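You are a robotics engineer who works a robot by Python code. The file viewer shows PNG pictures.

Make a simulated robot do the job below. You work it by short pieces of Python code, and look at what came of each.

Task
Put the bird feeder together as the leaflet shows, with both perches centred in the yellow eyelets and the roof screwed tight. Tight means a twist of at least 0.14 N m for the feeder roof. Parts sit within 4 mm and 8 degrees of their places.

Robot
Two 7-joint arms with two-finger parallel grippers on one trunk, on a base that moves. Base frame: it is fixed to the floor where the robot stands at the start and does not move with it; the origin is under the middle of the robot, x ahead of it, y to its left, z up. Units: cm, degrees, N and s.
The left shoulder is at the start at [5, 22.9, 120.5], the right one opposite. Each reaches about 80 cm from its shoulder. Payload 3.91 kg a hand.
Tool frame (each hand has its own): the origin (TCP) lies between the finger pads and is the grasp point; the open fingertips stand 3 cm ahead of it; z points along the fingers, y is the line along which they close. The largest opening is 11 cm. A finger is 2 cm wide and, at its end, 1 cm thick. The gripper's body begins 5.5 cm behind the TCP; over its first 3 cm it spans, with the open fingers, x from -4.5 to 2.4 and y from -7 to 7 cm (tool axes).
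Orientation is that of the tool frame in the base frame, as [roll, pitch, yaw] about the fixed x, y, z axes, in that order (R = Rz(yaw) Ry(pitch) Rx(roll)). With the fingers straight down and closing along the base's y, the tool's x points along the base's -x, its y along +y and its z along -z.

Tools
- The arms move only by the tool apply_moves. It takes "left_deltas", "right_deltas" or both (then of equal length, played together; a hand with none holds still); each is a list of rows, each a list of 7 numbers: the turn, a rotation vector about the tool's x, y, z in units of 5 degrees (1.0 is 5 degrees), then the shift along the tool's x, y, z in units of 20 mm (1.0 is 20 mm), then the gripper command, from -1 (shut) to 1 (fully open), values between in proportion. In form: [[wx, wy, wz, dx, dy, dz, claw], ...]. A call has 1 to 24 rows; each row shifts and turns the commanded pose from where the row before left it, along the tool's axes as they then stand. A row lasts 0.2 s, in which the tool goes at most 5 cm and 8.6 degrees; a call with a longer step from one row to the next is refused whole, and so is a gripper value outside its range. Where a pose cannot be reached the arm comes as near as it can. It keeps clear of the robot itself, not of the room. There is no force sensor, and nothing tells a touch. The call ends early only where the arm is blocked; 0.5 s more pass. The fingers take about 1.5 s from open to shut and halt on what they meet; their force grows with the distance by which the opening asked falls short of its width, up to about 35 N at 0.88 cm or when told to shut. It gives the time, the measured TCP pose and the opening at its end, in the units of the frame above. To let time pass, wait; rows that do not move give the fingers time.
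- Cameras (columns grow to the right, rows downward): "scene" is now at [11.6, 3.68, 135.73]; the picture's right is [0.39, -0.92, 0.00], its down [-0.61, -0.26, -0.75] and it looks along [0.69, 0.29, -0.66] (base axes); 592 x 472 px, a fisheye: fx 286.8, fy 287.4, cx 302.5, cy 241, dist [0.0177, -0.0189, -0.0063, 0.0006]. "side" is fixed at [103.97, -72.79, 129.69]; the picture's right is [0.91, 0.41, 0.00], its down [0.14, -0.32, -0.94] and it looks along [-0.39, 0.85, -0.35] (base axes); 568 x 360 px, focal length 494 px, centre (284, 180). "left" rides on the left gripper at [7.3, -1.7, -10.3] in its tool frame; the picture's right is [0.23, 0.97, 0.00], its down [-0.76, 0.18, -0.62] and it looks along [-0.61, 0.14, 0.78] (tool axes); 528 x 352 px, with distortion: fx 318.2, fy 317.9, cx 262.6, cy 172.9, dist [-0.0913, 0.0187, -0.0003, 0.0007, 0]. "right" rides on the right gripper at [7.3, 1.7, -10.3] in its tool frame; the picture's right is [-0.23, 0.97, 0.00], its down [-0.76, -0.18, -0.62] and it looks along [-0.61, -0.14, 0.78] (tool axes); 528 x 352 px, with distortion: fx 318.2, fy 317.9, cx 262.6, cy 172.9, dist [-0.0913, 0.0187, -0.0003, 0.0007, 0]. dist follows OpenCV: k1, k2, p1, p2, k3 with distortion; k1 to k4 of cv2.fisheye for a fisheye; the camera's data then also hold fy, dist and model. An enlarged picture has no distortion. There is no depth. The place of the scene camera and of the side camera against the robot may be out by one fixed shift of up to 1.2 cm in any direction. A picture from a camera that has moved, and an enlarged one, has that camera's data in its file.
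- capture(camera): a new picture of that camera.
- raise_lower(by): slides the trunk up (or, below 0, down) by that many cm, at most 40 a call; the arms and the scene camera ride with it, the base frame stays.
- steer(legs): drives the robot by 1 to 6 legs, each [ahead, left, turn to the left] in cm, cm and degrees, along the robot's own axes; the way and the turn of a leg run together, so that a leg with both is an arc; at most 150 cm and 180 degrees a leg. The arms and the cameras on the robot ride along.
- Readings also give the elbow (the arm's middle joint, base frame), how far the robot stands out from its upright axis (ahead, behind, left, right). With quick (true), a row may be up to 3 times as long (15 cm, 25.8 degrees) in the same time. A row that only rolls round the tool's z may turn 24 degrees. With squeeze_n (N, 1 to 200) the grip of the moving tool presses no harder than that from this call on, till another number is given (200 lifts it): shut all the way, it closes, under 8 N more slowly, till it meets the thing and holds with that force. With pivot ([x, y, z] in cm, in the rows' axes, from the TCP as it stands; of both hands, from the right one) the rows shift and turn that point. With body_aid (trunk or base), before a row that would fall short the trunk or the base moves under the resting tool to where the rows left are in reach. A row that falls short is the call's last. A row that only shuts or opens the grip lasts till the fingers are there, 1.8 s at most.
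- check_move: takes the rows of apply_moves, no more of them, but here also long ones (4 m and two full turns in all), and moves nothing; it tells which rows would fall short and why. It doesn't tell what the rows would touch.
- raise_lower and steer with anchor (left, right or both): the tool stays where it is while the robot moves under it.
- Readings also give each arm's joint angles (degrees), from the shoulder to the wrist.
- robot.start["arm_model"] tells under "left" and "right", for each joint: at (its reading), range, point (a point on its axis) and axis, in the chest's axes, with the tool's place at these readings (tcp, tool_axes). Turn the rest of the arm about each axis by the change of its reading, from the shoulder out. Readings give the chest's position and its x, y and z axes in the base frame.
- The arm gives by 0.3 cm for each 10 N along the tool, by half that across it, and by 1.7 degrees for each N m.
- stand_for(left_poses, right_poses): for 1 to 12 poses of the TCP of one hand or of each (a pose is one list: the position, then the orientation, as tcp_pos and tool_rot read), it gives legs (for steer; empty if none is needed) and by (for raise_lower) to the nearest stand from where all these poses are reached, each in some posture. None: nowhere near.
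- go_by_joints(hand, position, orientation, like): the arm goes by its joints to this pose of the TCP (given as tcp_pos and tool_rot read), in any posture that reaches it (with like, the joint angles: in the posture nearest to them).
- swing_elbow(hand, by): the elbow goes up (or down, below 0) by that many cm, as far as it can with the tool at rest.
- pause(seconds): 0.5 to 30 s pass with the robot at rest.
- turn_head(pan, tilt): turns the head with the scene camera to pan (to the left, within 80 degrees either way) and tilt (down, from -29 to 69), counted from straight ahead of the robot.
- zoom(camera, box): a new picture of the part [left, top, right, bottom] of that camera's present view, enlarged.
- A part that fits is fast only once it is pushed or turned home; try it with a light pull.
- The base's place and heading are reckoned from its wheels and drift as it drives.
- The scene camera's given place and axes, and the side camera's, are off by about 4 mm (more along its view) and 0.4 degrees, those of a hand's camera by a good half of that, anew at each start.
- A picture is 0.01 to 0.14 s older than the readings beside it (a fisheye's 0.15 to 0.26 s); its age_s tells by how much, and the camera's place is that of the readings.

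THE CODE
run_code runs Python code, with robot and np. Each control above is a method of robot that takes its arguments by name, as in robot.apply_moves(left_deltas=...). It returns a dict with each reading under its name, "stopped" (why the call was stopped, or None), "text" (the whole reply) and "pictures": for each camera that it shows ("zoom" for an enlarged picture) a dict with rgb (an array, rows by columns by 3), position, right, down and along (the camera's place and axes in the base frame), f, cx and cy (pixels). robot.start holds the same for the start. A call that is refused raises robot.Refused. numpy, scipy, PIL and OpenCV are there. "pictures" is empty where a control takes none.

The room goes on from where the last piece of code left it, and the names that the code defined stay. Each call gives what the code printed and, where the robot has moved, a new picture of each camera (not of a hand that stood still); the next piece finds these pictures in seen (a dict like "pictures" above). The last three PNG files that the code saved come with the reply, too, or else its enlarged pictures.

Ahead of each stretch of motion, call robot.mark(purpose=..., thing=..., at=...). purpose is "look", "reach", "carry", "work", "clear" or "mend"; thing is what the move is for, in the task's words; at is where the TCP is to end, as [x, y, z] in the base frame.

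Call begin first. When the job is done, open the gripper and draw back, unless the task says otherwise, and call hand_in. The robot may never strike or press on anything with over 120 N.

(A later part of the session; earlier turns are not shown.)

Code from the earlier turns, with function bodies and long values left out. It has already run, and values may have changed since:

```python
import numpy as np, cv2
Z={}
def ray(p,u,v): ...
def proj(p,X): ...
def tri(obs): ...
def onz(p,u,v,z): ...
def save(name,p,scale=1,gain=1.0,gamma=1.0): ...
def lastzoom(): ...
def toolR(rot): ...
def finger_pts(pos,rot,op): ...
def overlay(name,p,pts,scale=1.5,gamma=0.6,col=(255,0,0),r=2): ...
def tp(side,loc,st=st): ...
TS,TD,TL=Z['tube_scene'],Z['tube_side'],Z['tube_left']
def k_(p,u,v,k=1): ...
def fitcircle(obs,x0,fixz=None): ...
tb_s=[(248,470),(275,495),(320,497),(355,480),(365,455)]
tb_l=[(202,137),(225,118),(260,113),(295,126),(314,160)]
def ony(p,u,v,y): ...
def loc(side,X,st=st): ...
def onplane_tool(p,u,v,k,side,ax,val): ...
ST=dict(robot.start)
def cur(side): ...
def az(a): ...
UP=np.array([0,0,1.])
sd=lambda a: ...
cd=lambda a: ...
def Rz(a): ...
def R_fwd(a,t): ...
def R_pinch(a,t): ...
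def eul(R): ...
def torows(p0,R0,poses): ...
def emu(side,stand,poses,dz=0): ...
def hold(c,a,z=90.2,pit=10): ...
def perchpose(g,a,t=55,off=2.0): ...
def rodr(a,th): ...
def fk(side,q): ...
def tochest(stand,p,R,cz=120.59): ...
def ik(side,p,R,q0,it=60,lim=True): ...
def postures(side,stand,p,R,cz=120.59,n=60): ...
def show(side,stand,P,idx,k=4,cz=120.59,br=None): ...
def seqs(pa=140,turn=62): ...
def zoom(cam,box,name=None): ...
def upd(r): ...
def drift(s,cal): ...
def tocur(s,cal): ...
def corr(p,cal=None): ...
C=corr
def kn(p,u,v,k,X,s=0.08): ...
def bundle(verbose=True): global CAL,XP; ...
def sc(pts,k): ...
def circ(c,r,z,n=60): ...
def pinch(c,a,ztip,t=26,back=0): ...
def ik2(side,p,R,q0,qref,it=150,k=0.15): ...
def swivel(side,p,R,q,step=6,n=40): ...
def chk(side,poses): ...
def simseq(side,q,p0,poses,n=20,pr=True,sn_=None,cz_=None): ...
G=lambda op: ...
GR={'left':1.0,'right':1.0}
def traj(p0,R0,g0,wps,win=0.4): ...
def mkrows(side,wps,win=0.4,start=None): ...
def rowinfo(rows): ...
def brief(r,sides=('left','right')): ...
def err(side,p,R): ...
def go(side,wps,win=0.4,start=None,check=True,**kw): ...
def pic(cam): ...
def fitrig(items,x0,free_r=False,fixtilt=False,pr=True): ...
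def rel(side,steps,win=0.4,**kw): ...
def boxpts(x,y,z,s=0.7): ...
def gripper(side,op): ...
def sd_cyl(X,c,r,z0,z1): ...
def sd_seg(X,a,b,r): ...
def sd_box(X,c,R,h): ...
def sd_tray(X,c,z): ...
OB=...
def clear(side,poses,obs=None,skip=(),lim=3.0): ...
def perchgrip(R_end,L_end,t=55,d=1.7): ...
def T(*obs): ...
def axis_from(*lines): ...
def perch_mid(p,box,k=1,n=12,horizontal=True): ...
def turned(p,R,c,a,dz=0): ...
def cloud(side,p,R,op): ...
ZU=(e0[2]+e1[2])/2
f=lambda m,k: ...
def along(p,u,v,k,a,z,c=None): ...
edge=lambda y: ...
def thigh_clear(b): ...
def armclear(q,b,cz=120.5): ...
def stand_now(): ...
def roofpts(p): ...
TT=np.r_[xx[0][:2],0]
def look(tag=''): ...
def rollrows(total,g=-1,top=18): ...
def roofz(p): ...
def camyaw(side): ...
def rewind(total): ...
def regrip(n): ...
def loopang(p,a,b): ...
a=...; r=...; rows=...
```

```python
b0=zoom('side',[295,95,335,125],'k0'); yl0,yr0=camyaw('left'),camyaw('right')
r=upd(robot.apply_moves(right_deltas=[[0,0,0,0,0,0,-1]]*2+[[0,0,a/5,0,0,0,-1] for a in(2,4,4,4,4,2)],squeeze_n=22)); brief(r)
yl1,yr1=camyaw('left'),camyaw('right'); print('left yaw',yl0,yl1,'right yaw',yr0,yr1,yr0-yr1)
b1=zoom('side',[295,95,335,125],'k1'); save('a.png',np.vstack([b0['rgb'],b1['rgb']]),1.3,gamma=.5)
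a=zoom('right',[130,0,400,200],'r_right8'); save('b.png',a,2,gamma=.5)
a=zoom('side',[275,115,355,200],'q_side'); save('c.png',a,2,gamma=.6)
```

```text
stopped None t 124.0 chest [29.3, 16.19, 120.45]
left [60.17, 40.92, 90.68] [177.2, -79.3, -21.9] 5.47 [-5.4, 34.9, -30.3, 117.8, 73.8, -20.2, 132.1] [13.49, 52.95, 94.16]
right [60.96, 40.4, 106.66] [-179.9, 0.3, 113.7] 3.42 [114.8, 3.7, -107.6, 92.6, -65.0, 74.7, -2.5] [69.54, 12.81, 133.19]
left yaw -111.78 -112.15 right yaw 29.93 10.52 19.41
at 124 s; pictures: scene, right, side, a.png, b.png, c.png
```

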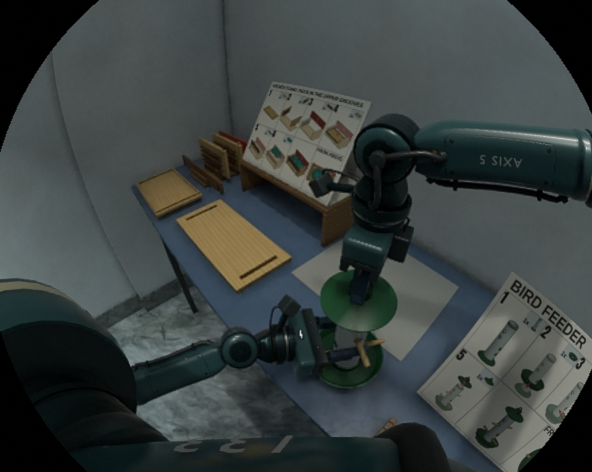

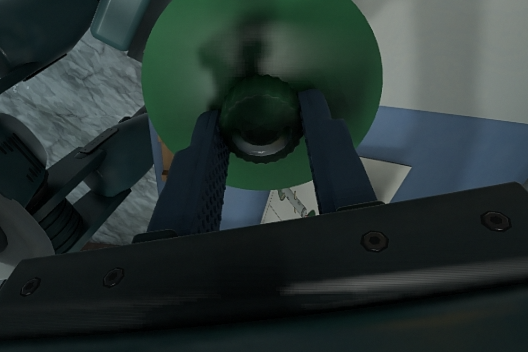

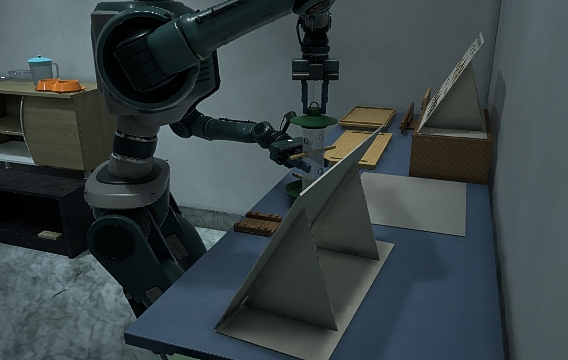

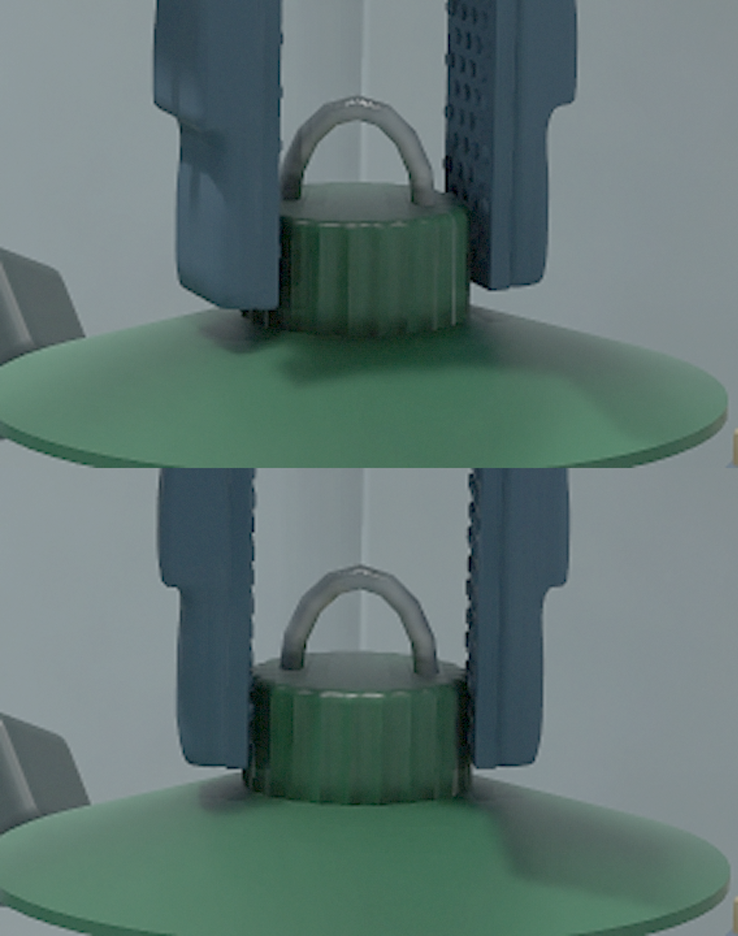

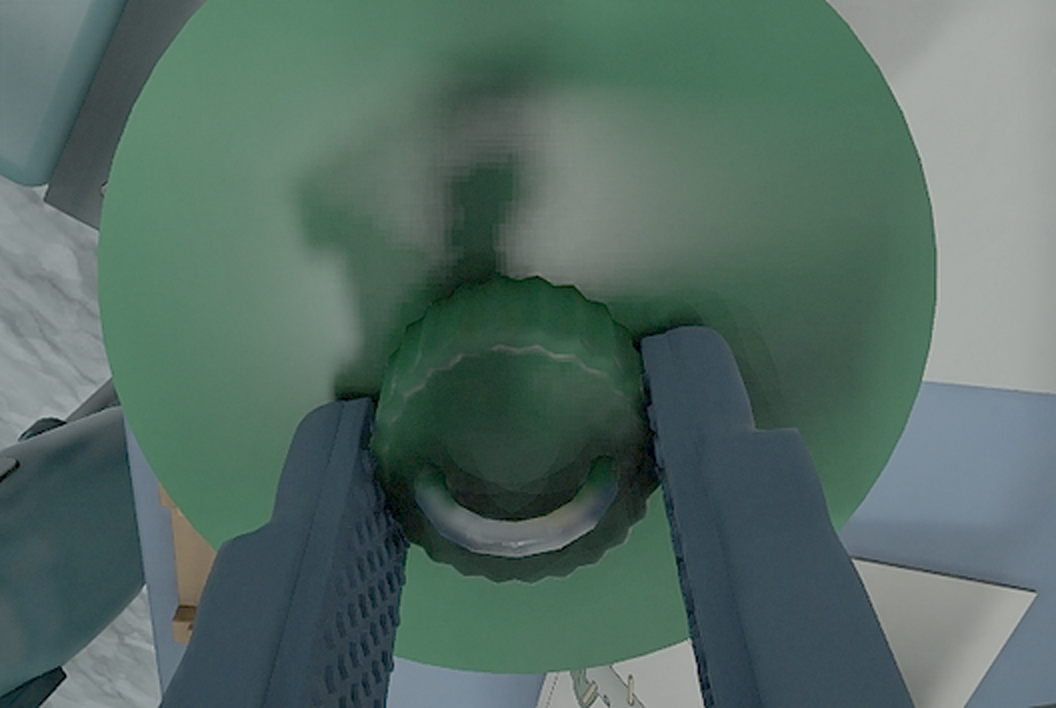

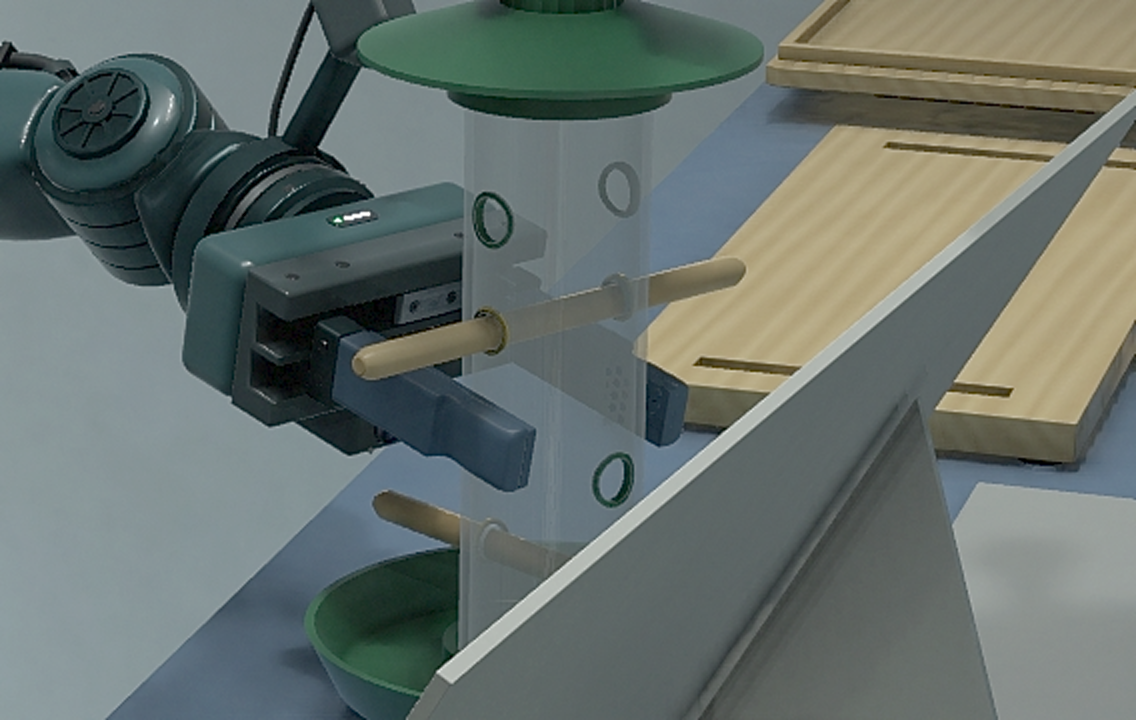

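```python
p0,R0=cur('right'); dest=p0+np.array([-4,-14,11.])
robot.mark(purpose='clear',thing='roof',at=[float(v) for v in dest])
r=upd(robot.apply_moves(right_deltas=[[0,0,0,0,0,0,G(5.6)]],squeeze_n=200)); GR['right']=G(5.6); brief(r); print(camyaw('left'),camyaw('right'))
p0,R0=cur('right')
r=go('right',[(p0+UP*6.5,R0,G(7),0.7),(dest,R0,1,1.1)]); brief(r,['left'])
a=zoom('side',[265,95,365,200],'q_side'); save('a.png',a,2,gamma=.6)
a=zoom('scene',[295,265,420,400],'q_scene'); save('b.png',a,1.5,gamma=.6)
```

```text
stopped None t 124.8 chest [29.31, 16.19, 120.45]
left [60.01, 40.89, 90.65] [-179.0, -79.7, -25.0] 5.47 [-6.2, 34.4, -30.0, 118.1, 72.1, -19.9, 132.5] [13.11, 52.56, 93.93]
right [61.06, 40.57, 106.54] [179.7, 0.0, 113.2] 5.65 [114.8, 3.6, -107.8, 92.4, -65.3, 74.3, -1.8] [69.54, 12.81, 133.19]
-111.44 9.76
rows (11, np.float64(2.81), np.float64(0.0))
stopped None t 127.4 chest [29.32, 16.14, 120.43]
right [57.06, 26.53, 117.77] [179.9, 0.0, 113.0] 10.98 [130.2, 25.8, -96.2, 119.3, -52.6, 83.5, 6.0] [70.05, -0.36, 138.63]
err right [0.1  0.13 0.11] [-0.08  0.18 -0.2 ]
stopped None t 127.4 chest [29.32, 16.14, 120.43]
left [60.01, 40.91, 90.64] [-179.3, -79.6, -24.5] 5.47 [-6.1, 34.5, -30.1, 117.9, 72.4, -19.7, 132.2] [13.41, 52.55, 94.11]
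at 127 s; pictures: scene, right, left, side, a.png, b.png
```

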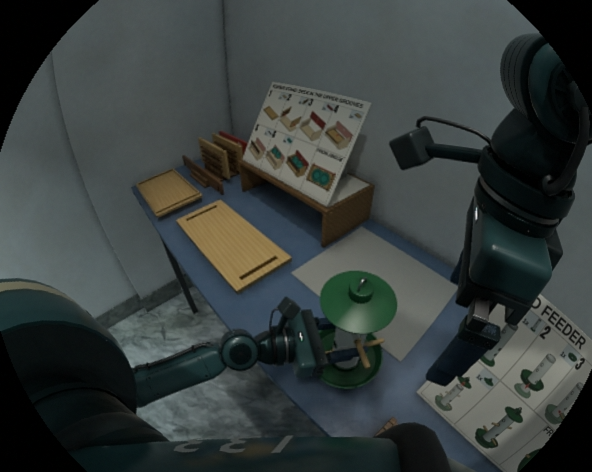

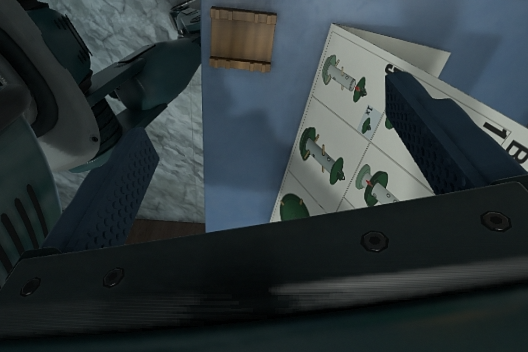

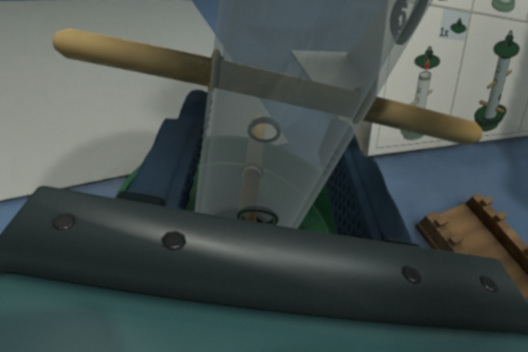

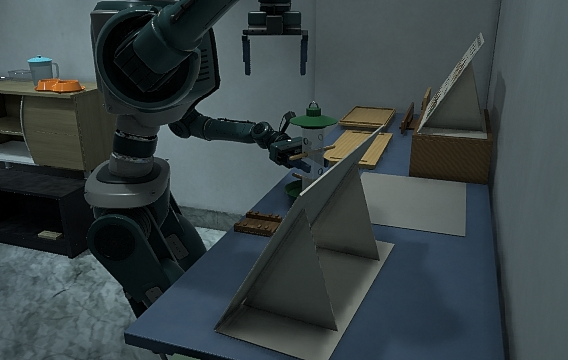

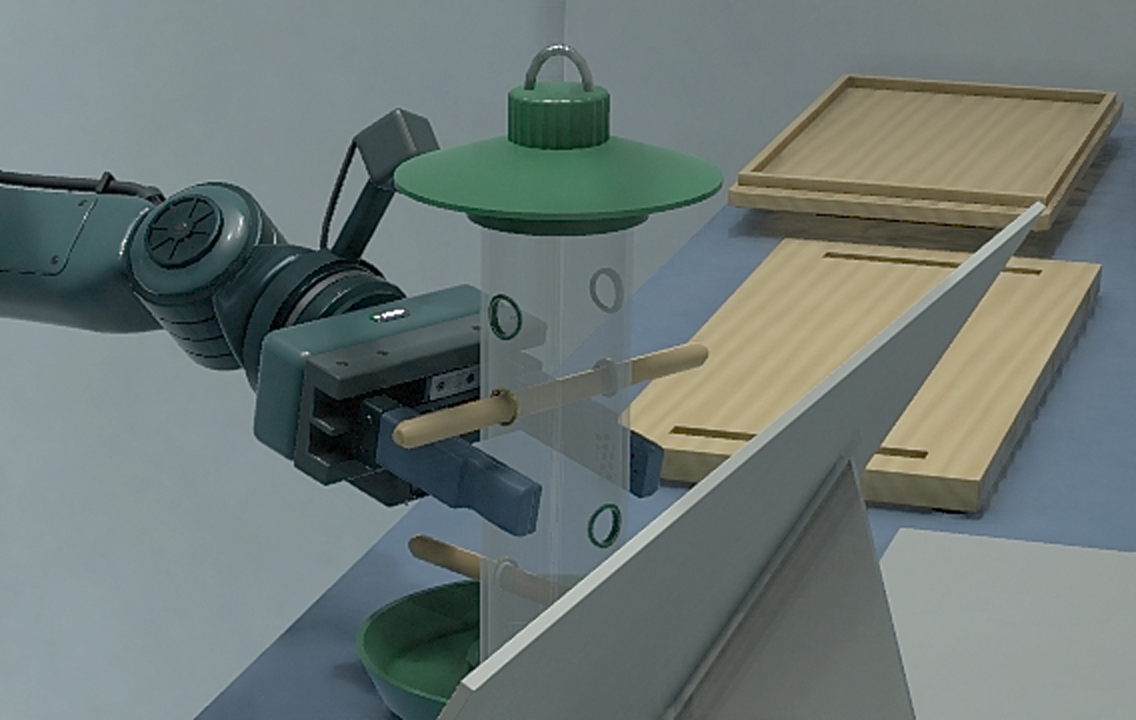

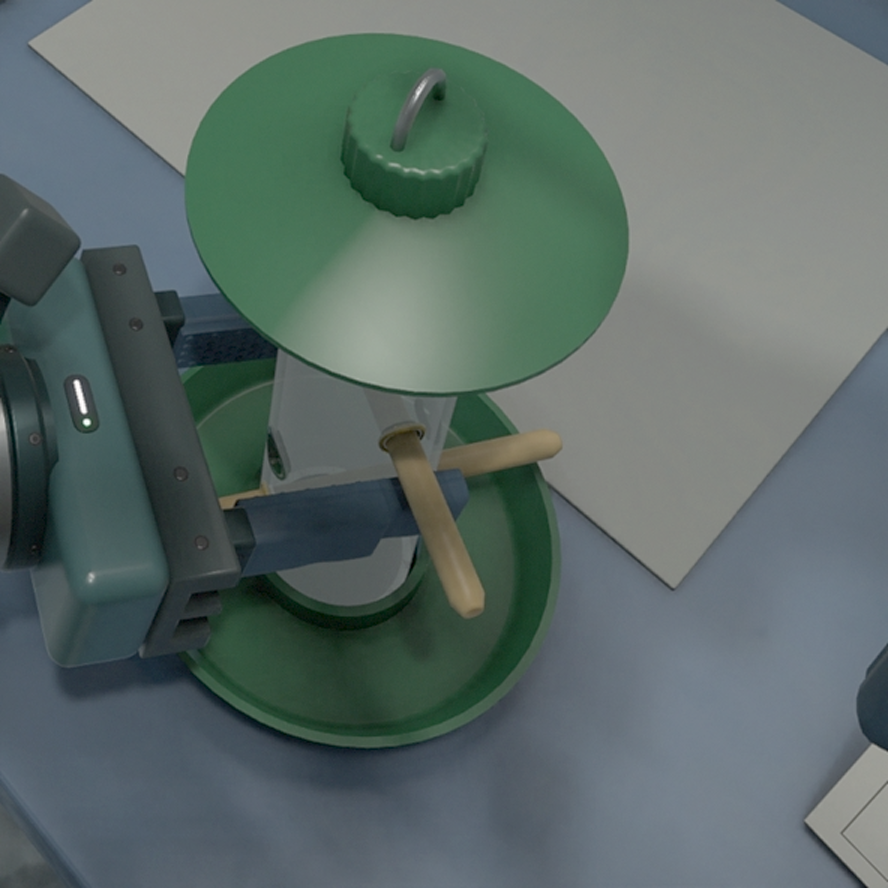

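```python
QS,QD=Z['q_scene'],Z['q_side']
print('upper side',[along(QD,u,v,2,65.5,ZU,TT) for u,v in[(399,436),(503,406),(606,378),(703,353)]])
print('lower side',[along(QD,u,v,2,155.5,85.45,TT) for u,v in[(414,545),(505,576)]],'scene',[along(QS,u,v,1.5,155.5,85.45,TT) for u,v in[(560,443),(265,493)]])
p0,R0=cur('left'); zl=R0[:,2]
W=[(p0-zl*6.5,R0,G(9),0.9),(p0-zl*11+UP*3+az(66)*3,R0,1,0.8)]
OBL={k:OB[k] for k in('table','tube','tray','perch1','perch2','board')}; OBL['roof']=lambda X:sd_cyl(X,TT,6,100.3,106.8)
tr=traj(p0,R0,G(8),W); clear('left',tr,obs=OBL,lim=4); print(robot.check_move(left_deltas=torows(p0,R0,tr))['text'])
simseq('left',ST['left_joint angles'],(p0,R0),[w[:2] for w in W]);
```

```text
upper side [-8.05, -2.91, 2.44, 7.72]
lower side [8.04, 2.85] scene [-7.95, 2.77]
{('finger', 'tube'): (1.21, 0), ('finger', 'perch2'): (1.42, 0), ('body', 'tube'): (3.59, 0), ('body', 'tray'): (3.84, 0), ('body', 'perch1'): (1.46, 0), ('cam', 'roof'): (2.65, 0)}
every row is in reach
    [-17.  47. -24. 125.  95. -15. 115.] 0.0 [ 8. 55. 99.]
    [-27.  52.  -6. 129. 109. -21. 108.] 0.0 [  4.  56. 102.]
at 127 s; pictures: scene, side
```

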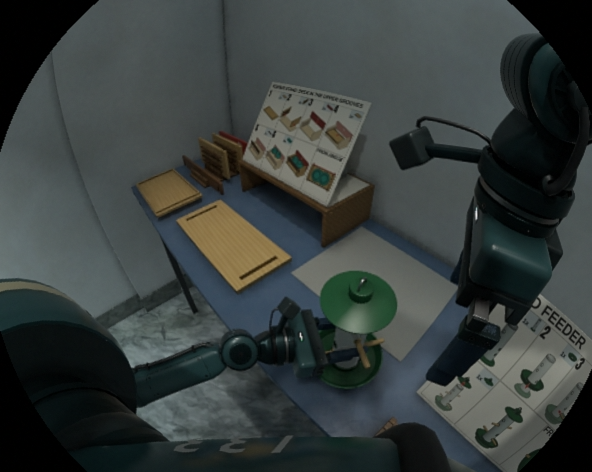

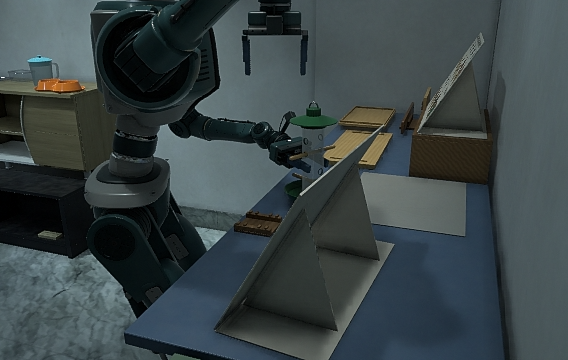

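```python
robot.mark(purpose='clear',thing='tube',at=[float(v) for v in W[-1][0]])
r=upd(robot.apply_moves(left_deltas=[[0,0,0,0,0,0,G(6.0)],[0,0,0,0,0,0,G(8)]],squeeze_n=200)); GR['left']=G(8); brief(r,['left'])
r=go('left',W)
a=zoom('side',[265,95,365,205],'e_side'); save('a.png',a,2,gamma=.6)
a=zoom('scene',[295,265,420,400],'e_scene'); save('b.png',a,1.5,gamma=.6)
a=zoom('left',[60,0,440,240],'e_left'); save('c.png',a,2,gamma=.6)
```

```text
stopped None t 129.2 chest [29.31, 16.13, 120.43]
left [60.1, 40.83, 90.53] [-179.6, -79.3, -24.4] 8.0 [-6.1, 34.4, -30.2, 117.7, 72.5, -19.7, 132.1] [13.41, 52.55, 94.11]
rows (11, np.float64(1.57), np.float64(0.08))
stopped None t 131.8 chest [29.31, 16.13, 120.43]
left [51.37, 48.15, 95.47] [-178.4, -79.8, -25.5] 10.99 [-26.9, 51.1, -5.9, 128.7, 110.8, -21.9, 106.7] [4.29, 55.85, 102.1]
err left [ 0.04  0.14 -0.16] [ 0.06 -0.25 -0.11]
at 132 s; pictures: scene, left, side, a.png, b.png, c.png
```

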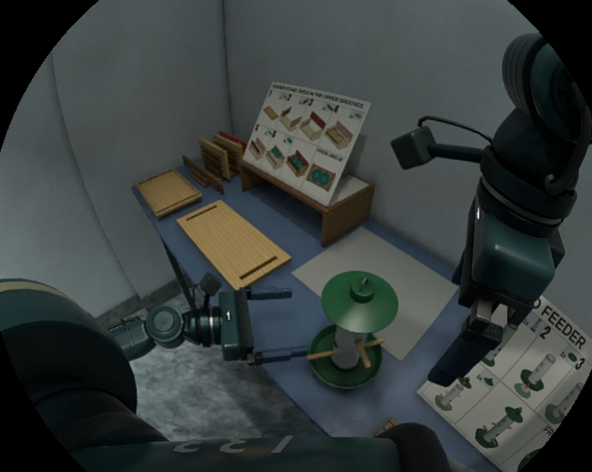

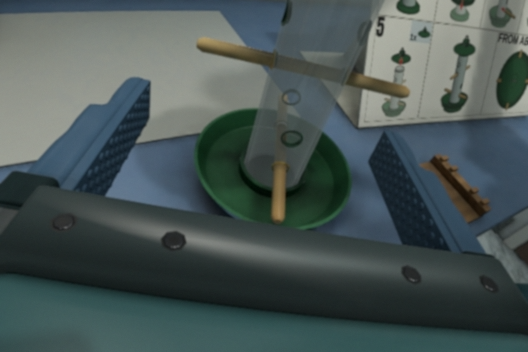

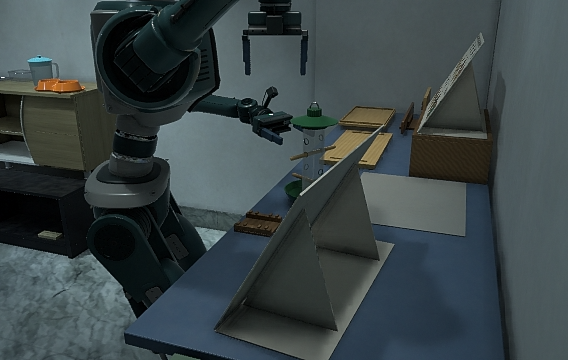

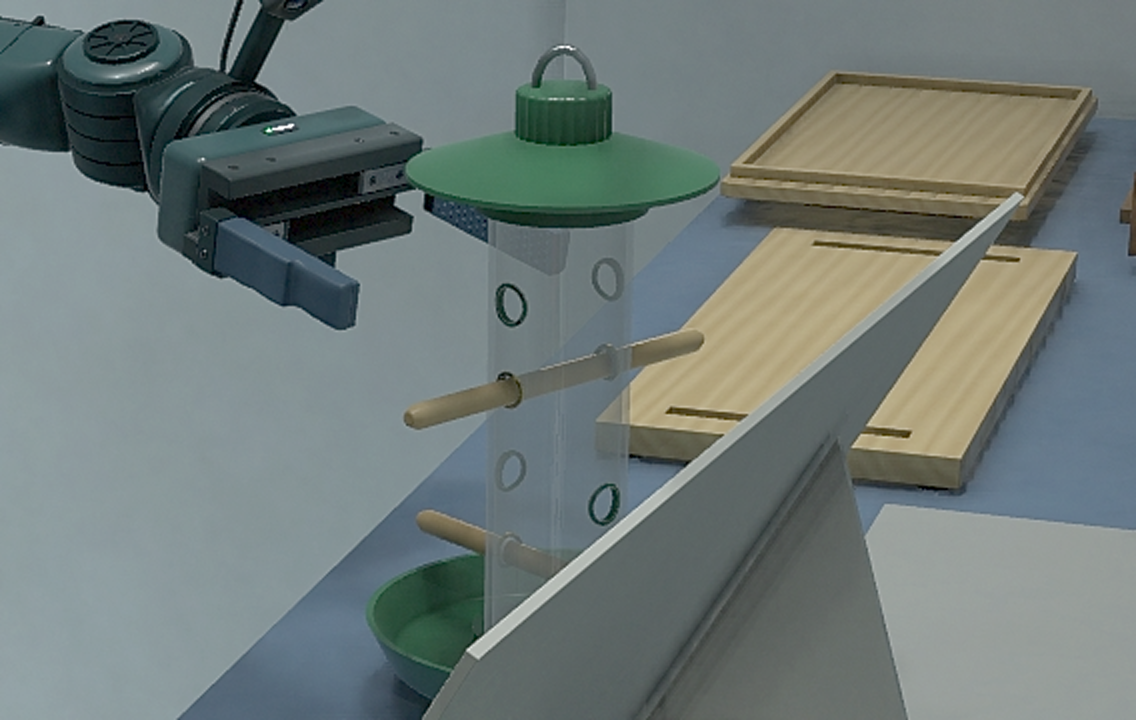

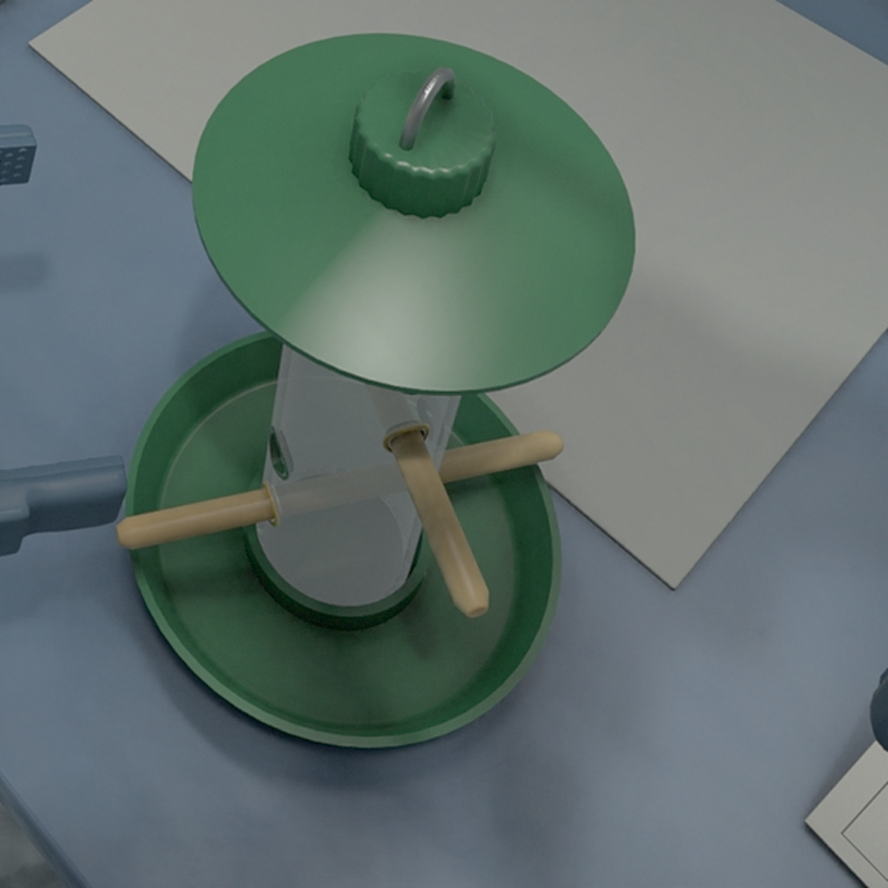

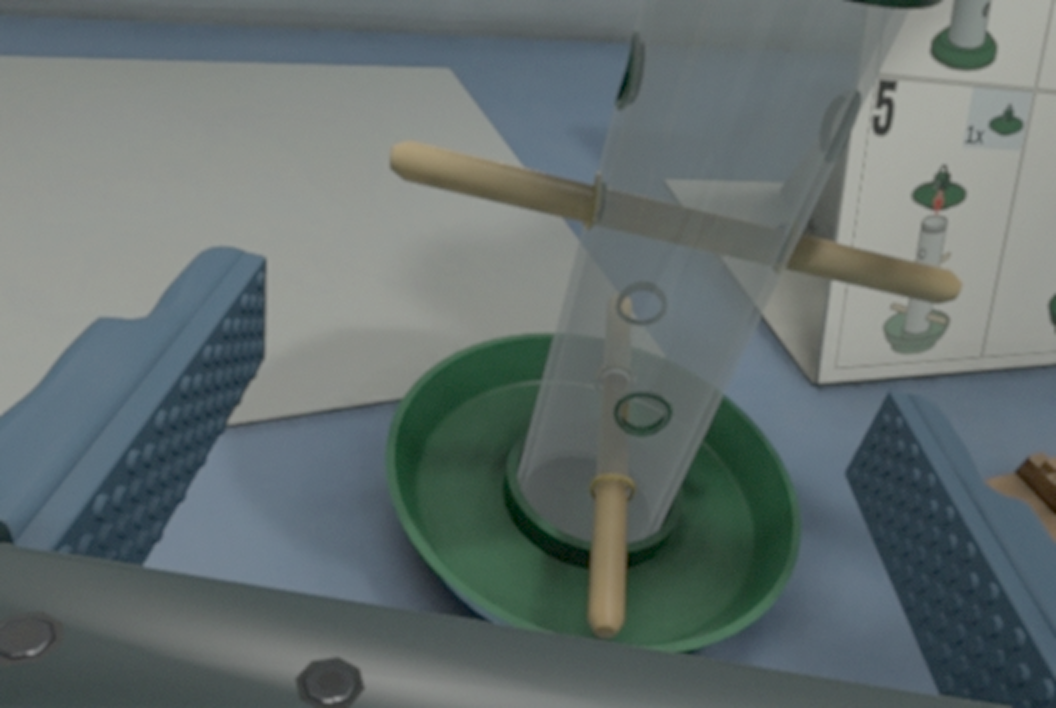

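```python
ES,ED,EL=Z['e_scene'],Z['e_side'],Z['e_left']
la=T(k_(ES,119,536,1.5),k_(ED,421,519,2),k_(EL,605,631,2))[0]; le=T(k_(ES,272,504,1.5),k_(ED,510,550,2),k_(EL,612,487,2))[0]; lb=T(k_(ES,561,445,1.5),k_(EL,620,297,2))[0]; lf=T(k_(ES,424,472,1.5),k_(EL,615,380,2))[0]
print('lower overhang',np.linalg.norm(la-le).round(2),'length',np.linalg.norm(la-lb).round(2))
ua=T(k_(ES,477,611,1.5),k_(ED,408,418,2),k_(EL,959,288,2))[0]; ub=T(k_(ED,700,341,2),k_(EL,392,157,2))[0]; ue=T(k_(ES,406,439,1.5),k_(ED,510,390,2))[0]; uf=T(k_(ED,608,362,2),k_(EL,597,200,2))[0]
print('upper overhangs',np.linalg.norm(ua-ue).round(2),np.linalg.norm(ub-uf).round(2),'mid offset',np.linalg.norm((ua+ub)/2-(ue+uf)/2).round(2),'axis',(ue+uf)/2)
it=[(ES,sc([(128,480),(165,395),(240,339),(530,445),(561,560),(520,675),(440,735),(370,746),(260,718),(160,630)],1.5),7.58,2.09),
(EL,sc([(387,455),(430,370),(530,335),(760,430),(800,520),(760,612),(680,650),(470,600),(410,530)],2),7.58,2.09),(ED,sc([(366,617),(390,580),(440,559),(400,660)],2),7.58,2.09)]
xt=fitrig(it,[61,40.5,81.4]); print('tube foot top (start views)',fitcircle([(TS,tb_s),(TL,tb_l)],[60,41,79,3]))
it=[(ES,sc([(192,190),(240,90),(380,33),(520,75),(610,160),(635,245),(590,340),(450,390),(320,362),(225,280)],1.5),5.97,0),(ED,sc([(406,172),(470,199),(560,206),(660,198),(720,173)],2),5.97,0)]
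fitrig(it,[61,40.5,102])
ps=pic('scene'); print('leaflet corner seen (512,272), predicted',proj(C(ps),XP['leafTL']).round(1))
pr=pic('right'); print('rack now',np.mean([onz(C(pr),u,v,81.5) for u,v in[(210,6),(277,13),(270,72),(209,68)]],0),'was about [55.3,20.3]')
```

```text
lower overhang 5.37 length 16.1
upper overhangs 5.12 5.38 mid offset 0.17 axis [60.895 40.455 93.45 ]
c [61.02 40.47 81.37] tilt [0.87 0.54] d {(7.58, 2.09): [-0.0, -0.0]} rms 0.08
tube foot top (start views) (array([61.16, 40.62, 81.32,  2.81]), np.float64(0.046))
c [ 60.91  40.37 101.71] tilt [-0.29 -0.17] d {(5.97, 0): [-0.02, -0.0]} rms 0.051
leaflet corner seen (512,272), predicted [[511.  272.5]]
rack now [54.8925 20.1425 81.5   ] was about [55.3,20.3]
at 132 s; pictures: none, as the robot has not moved
```

Request:
hand_in()

```text
Handed in.
```

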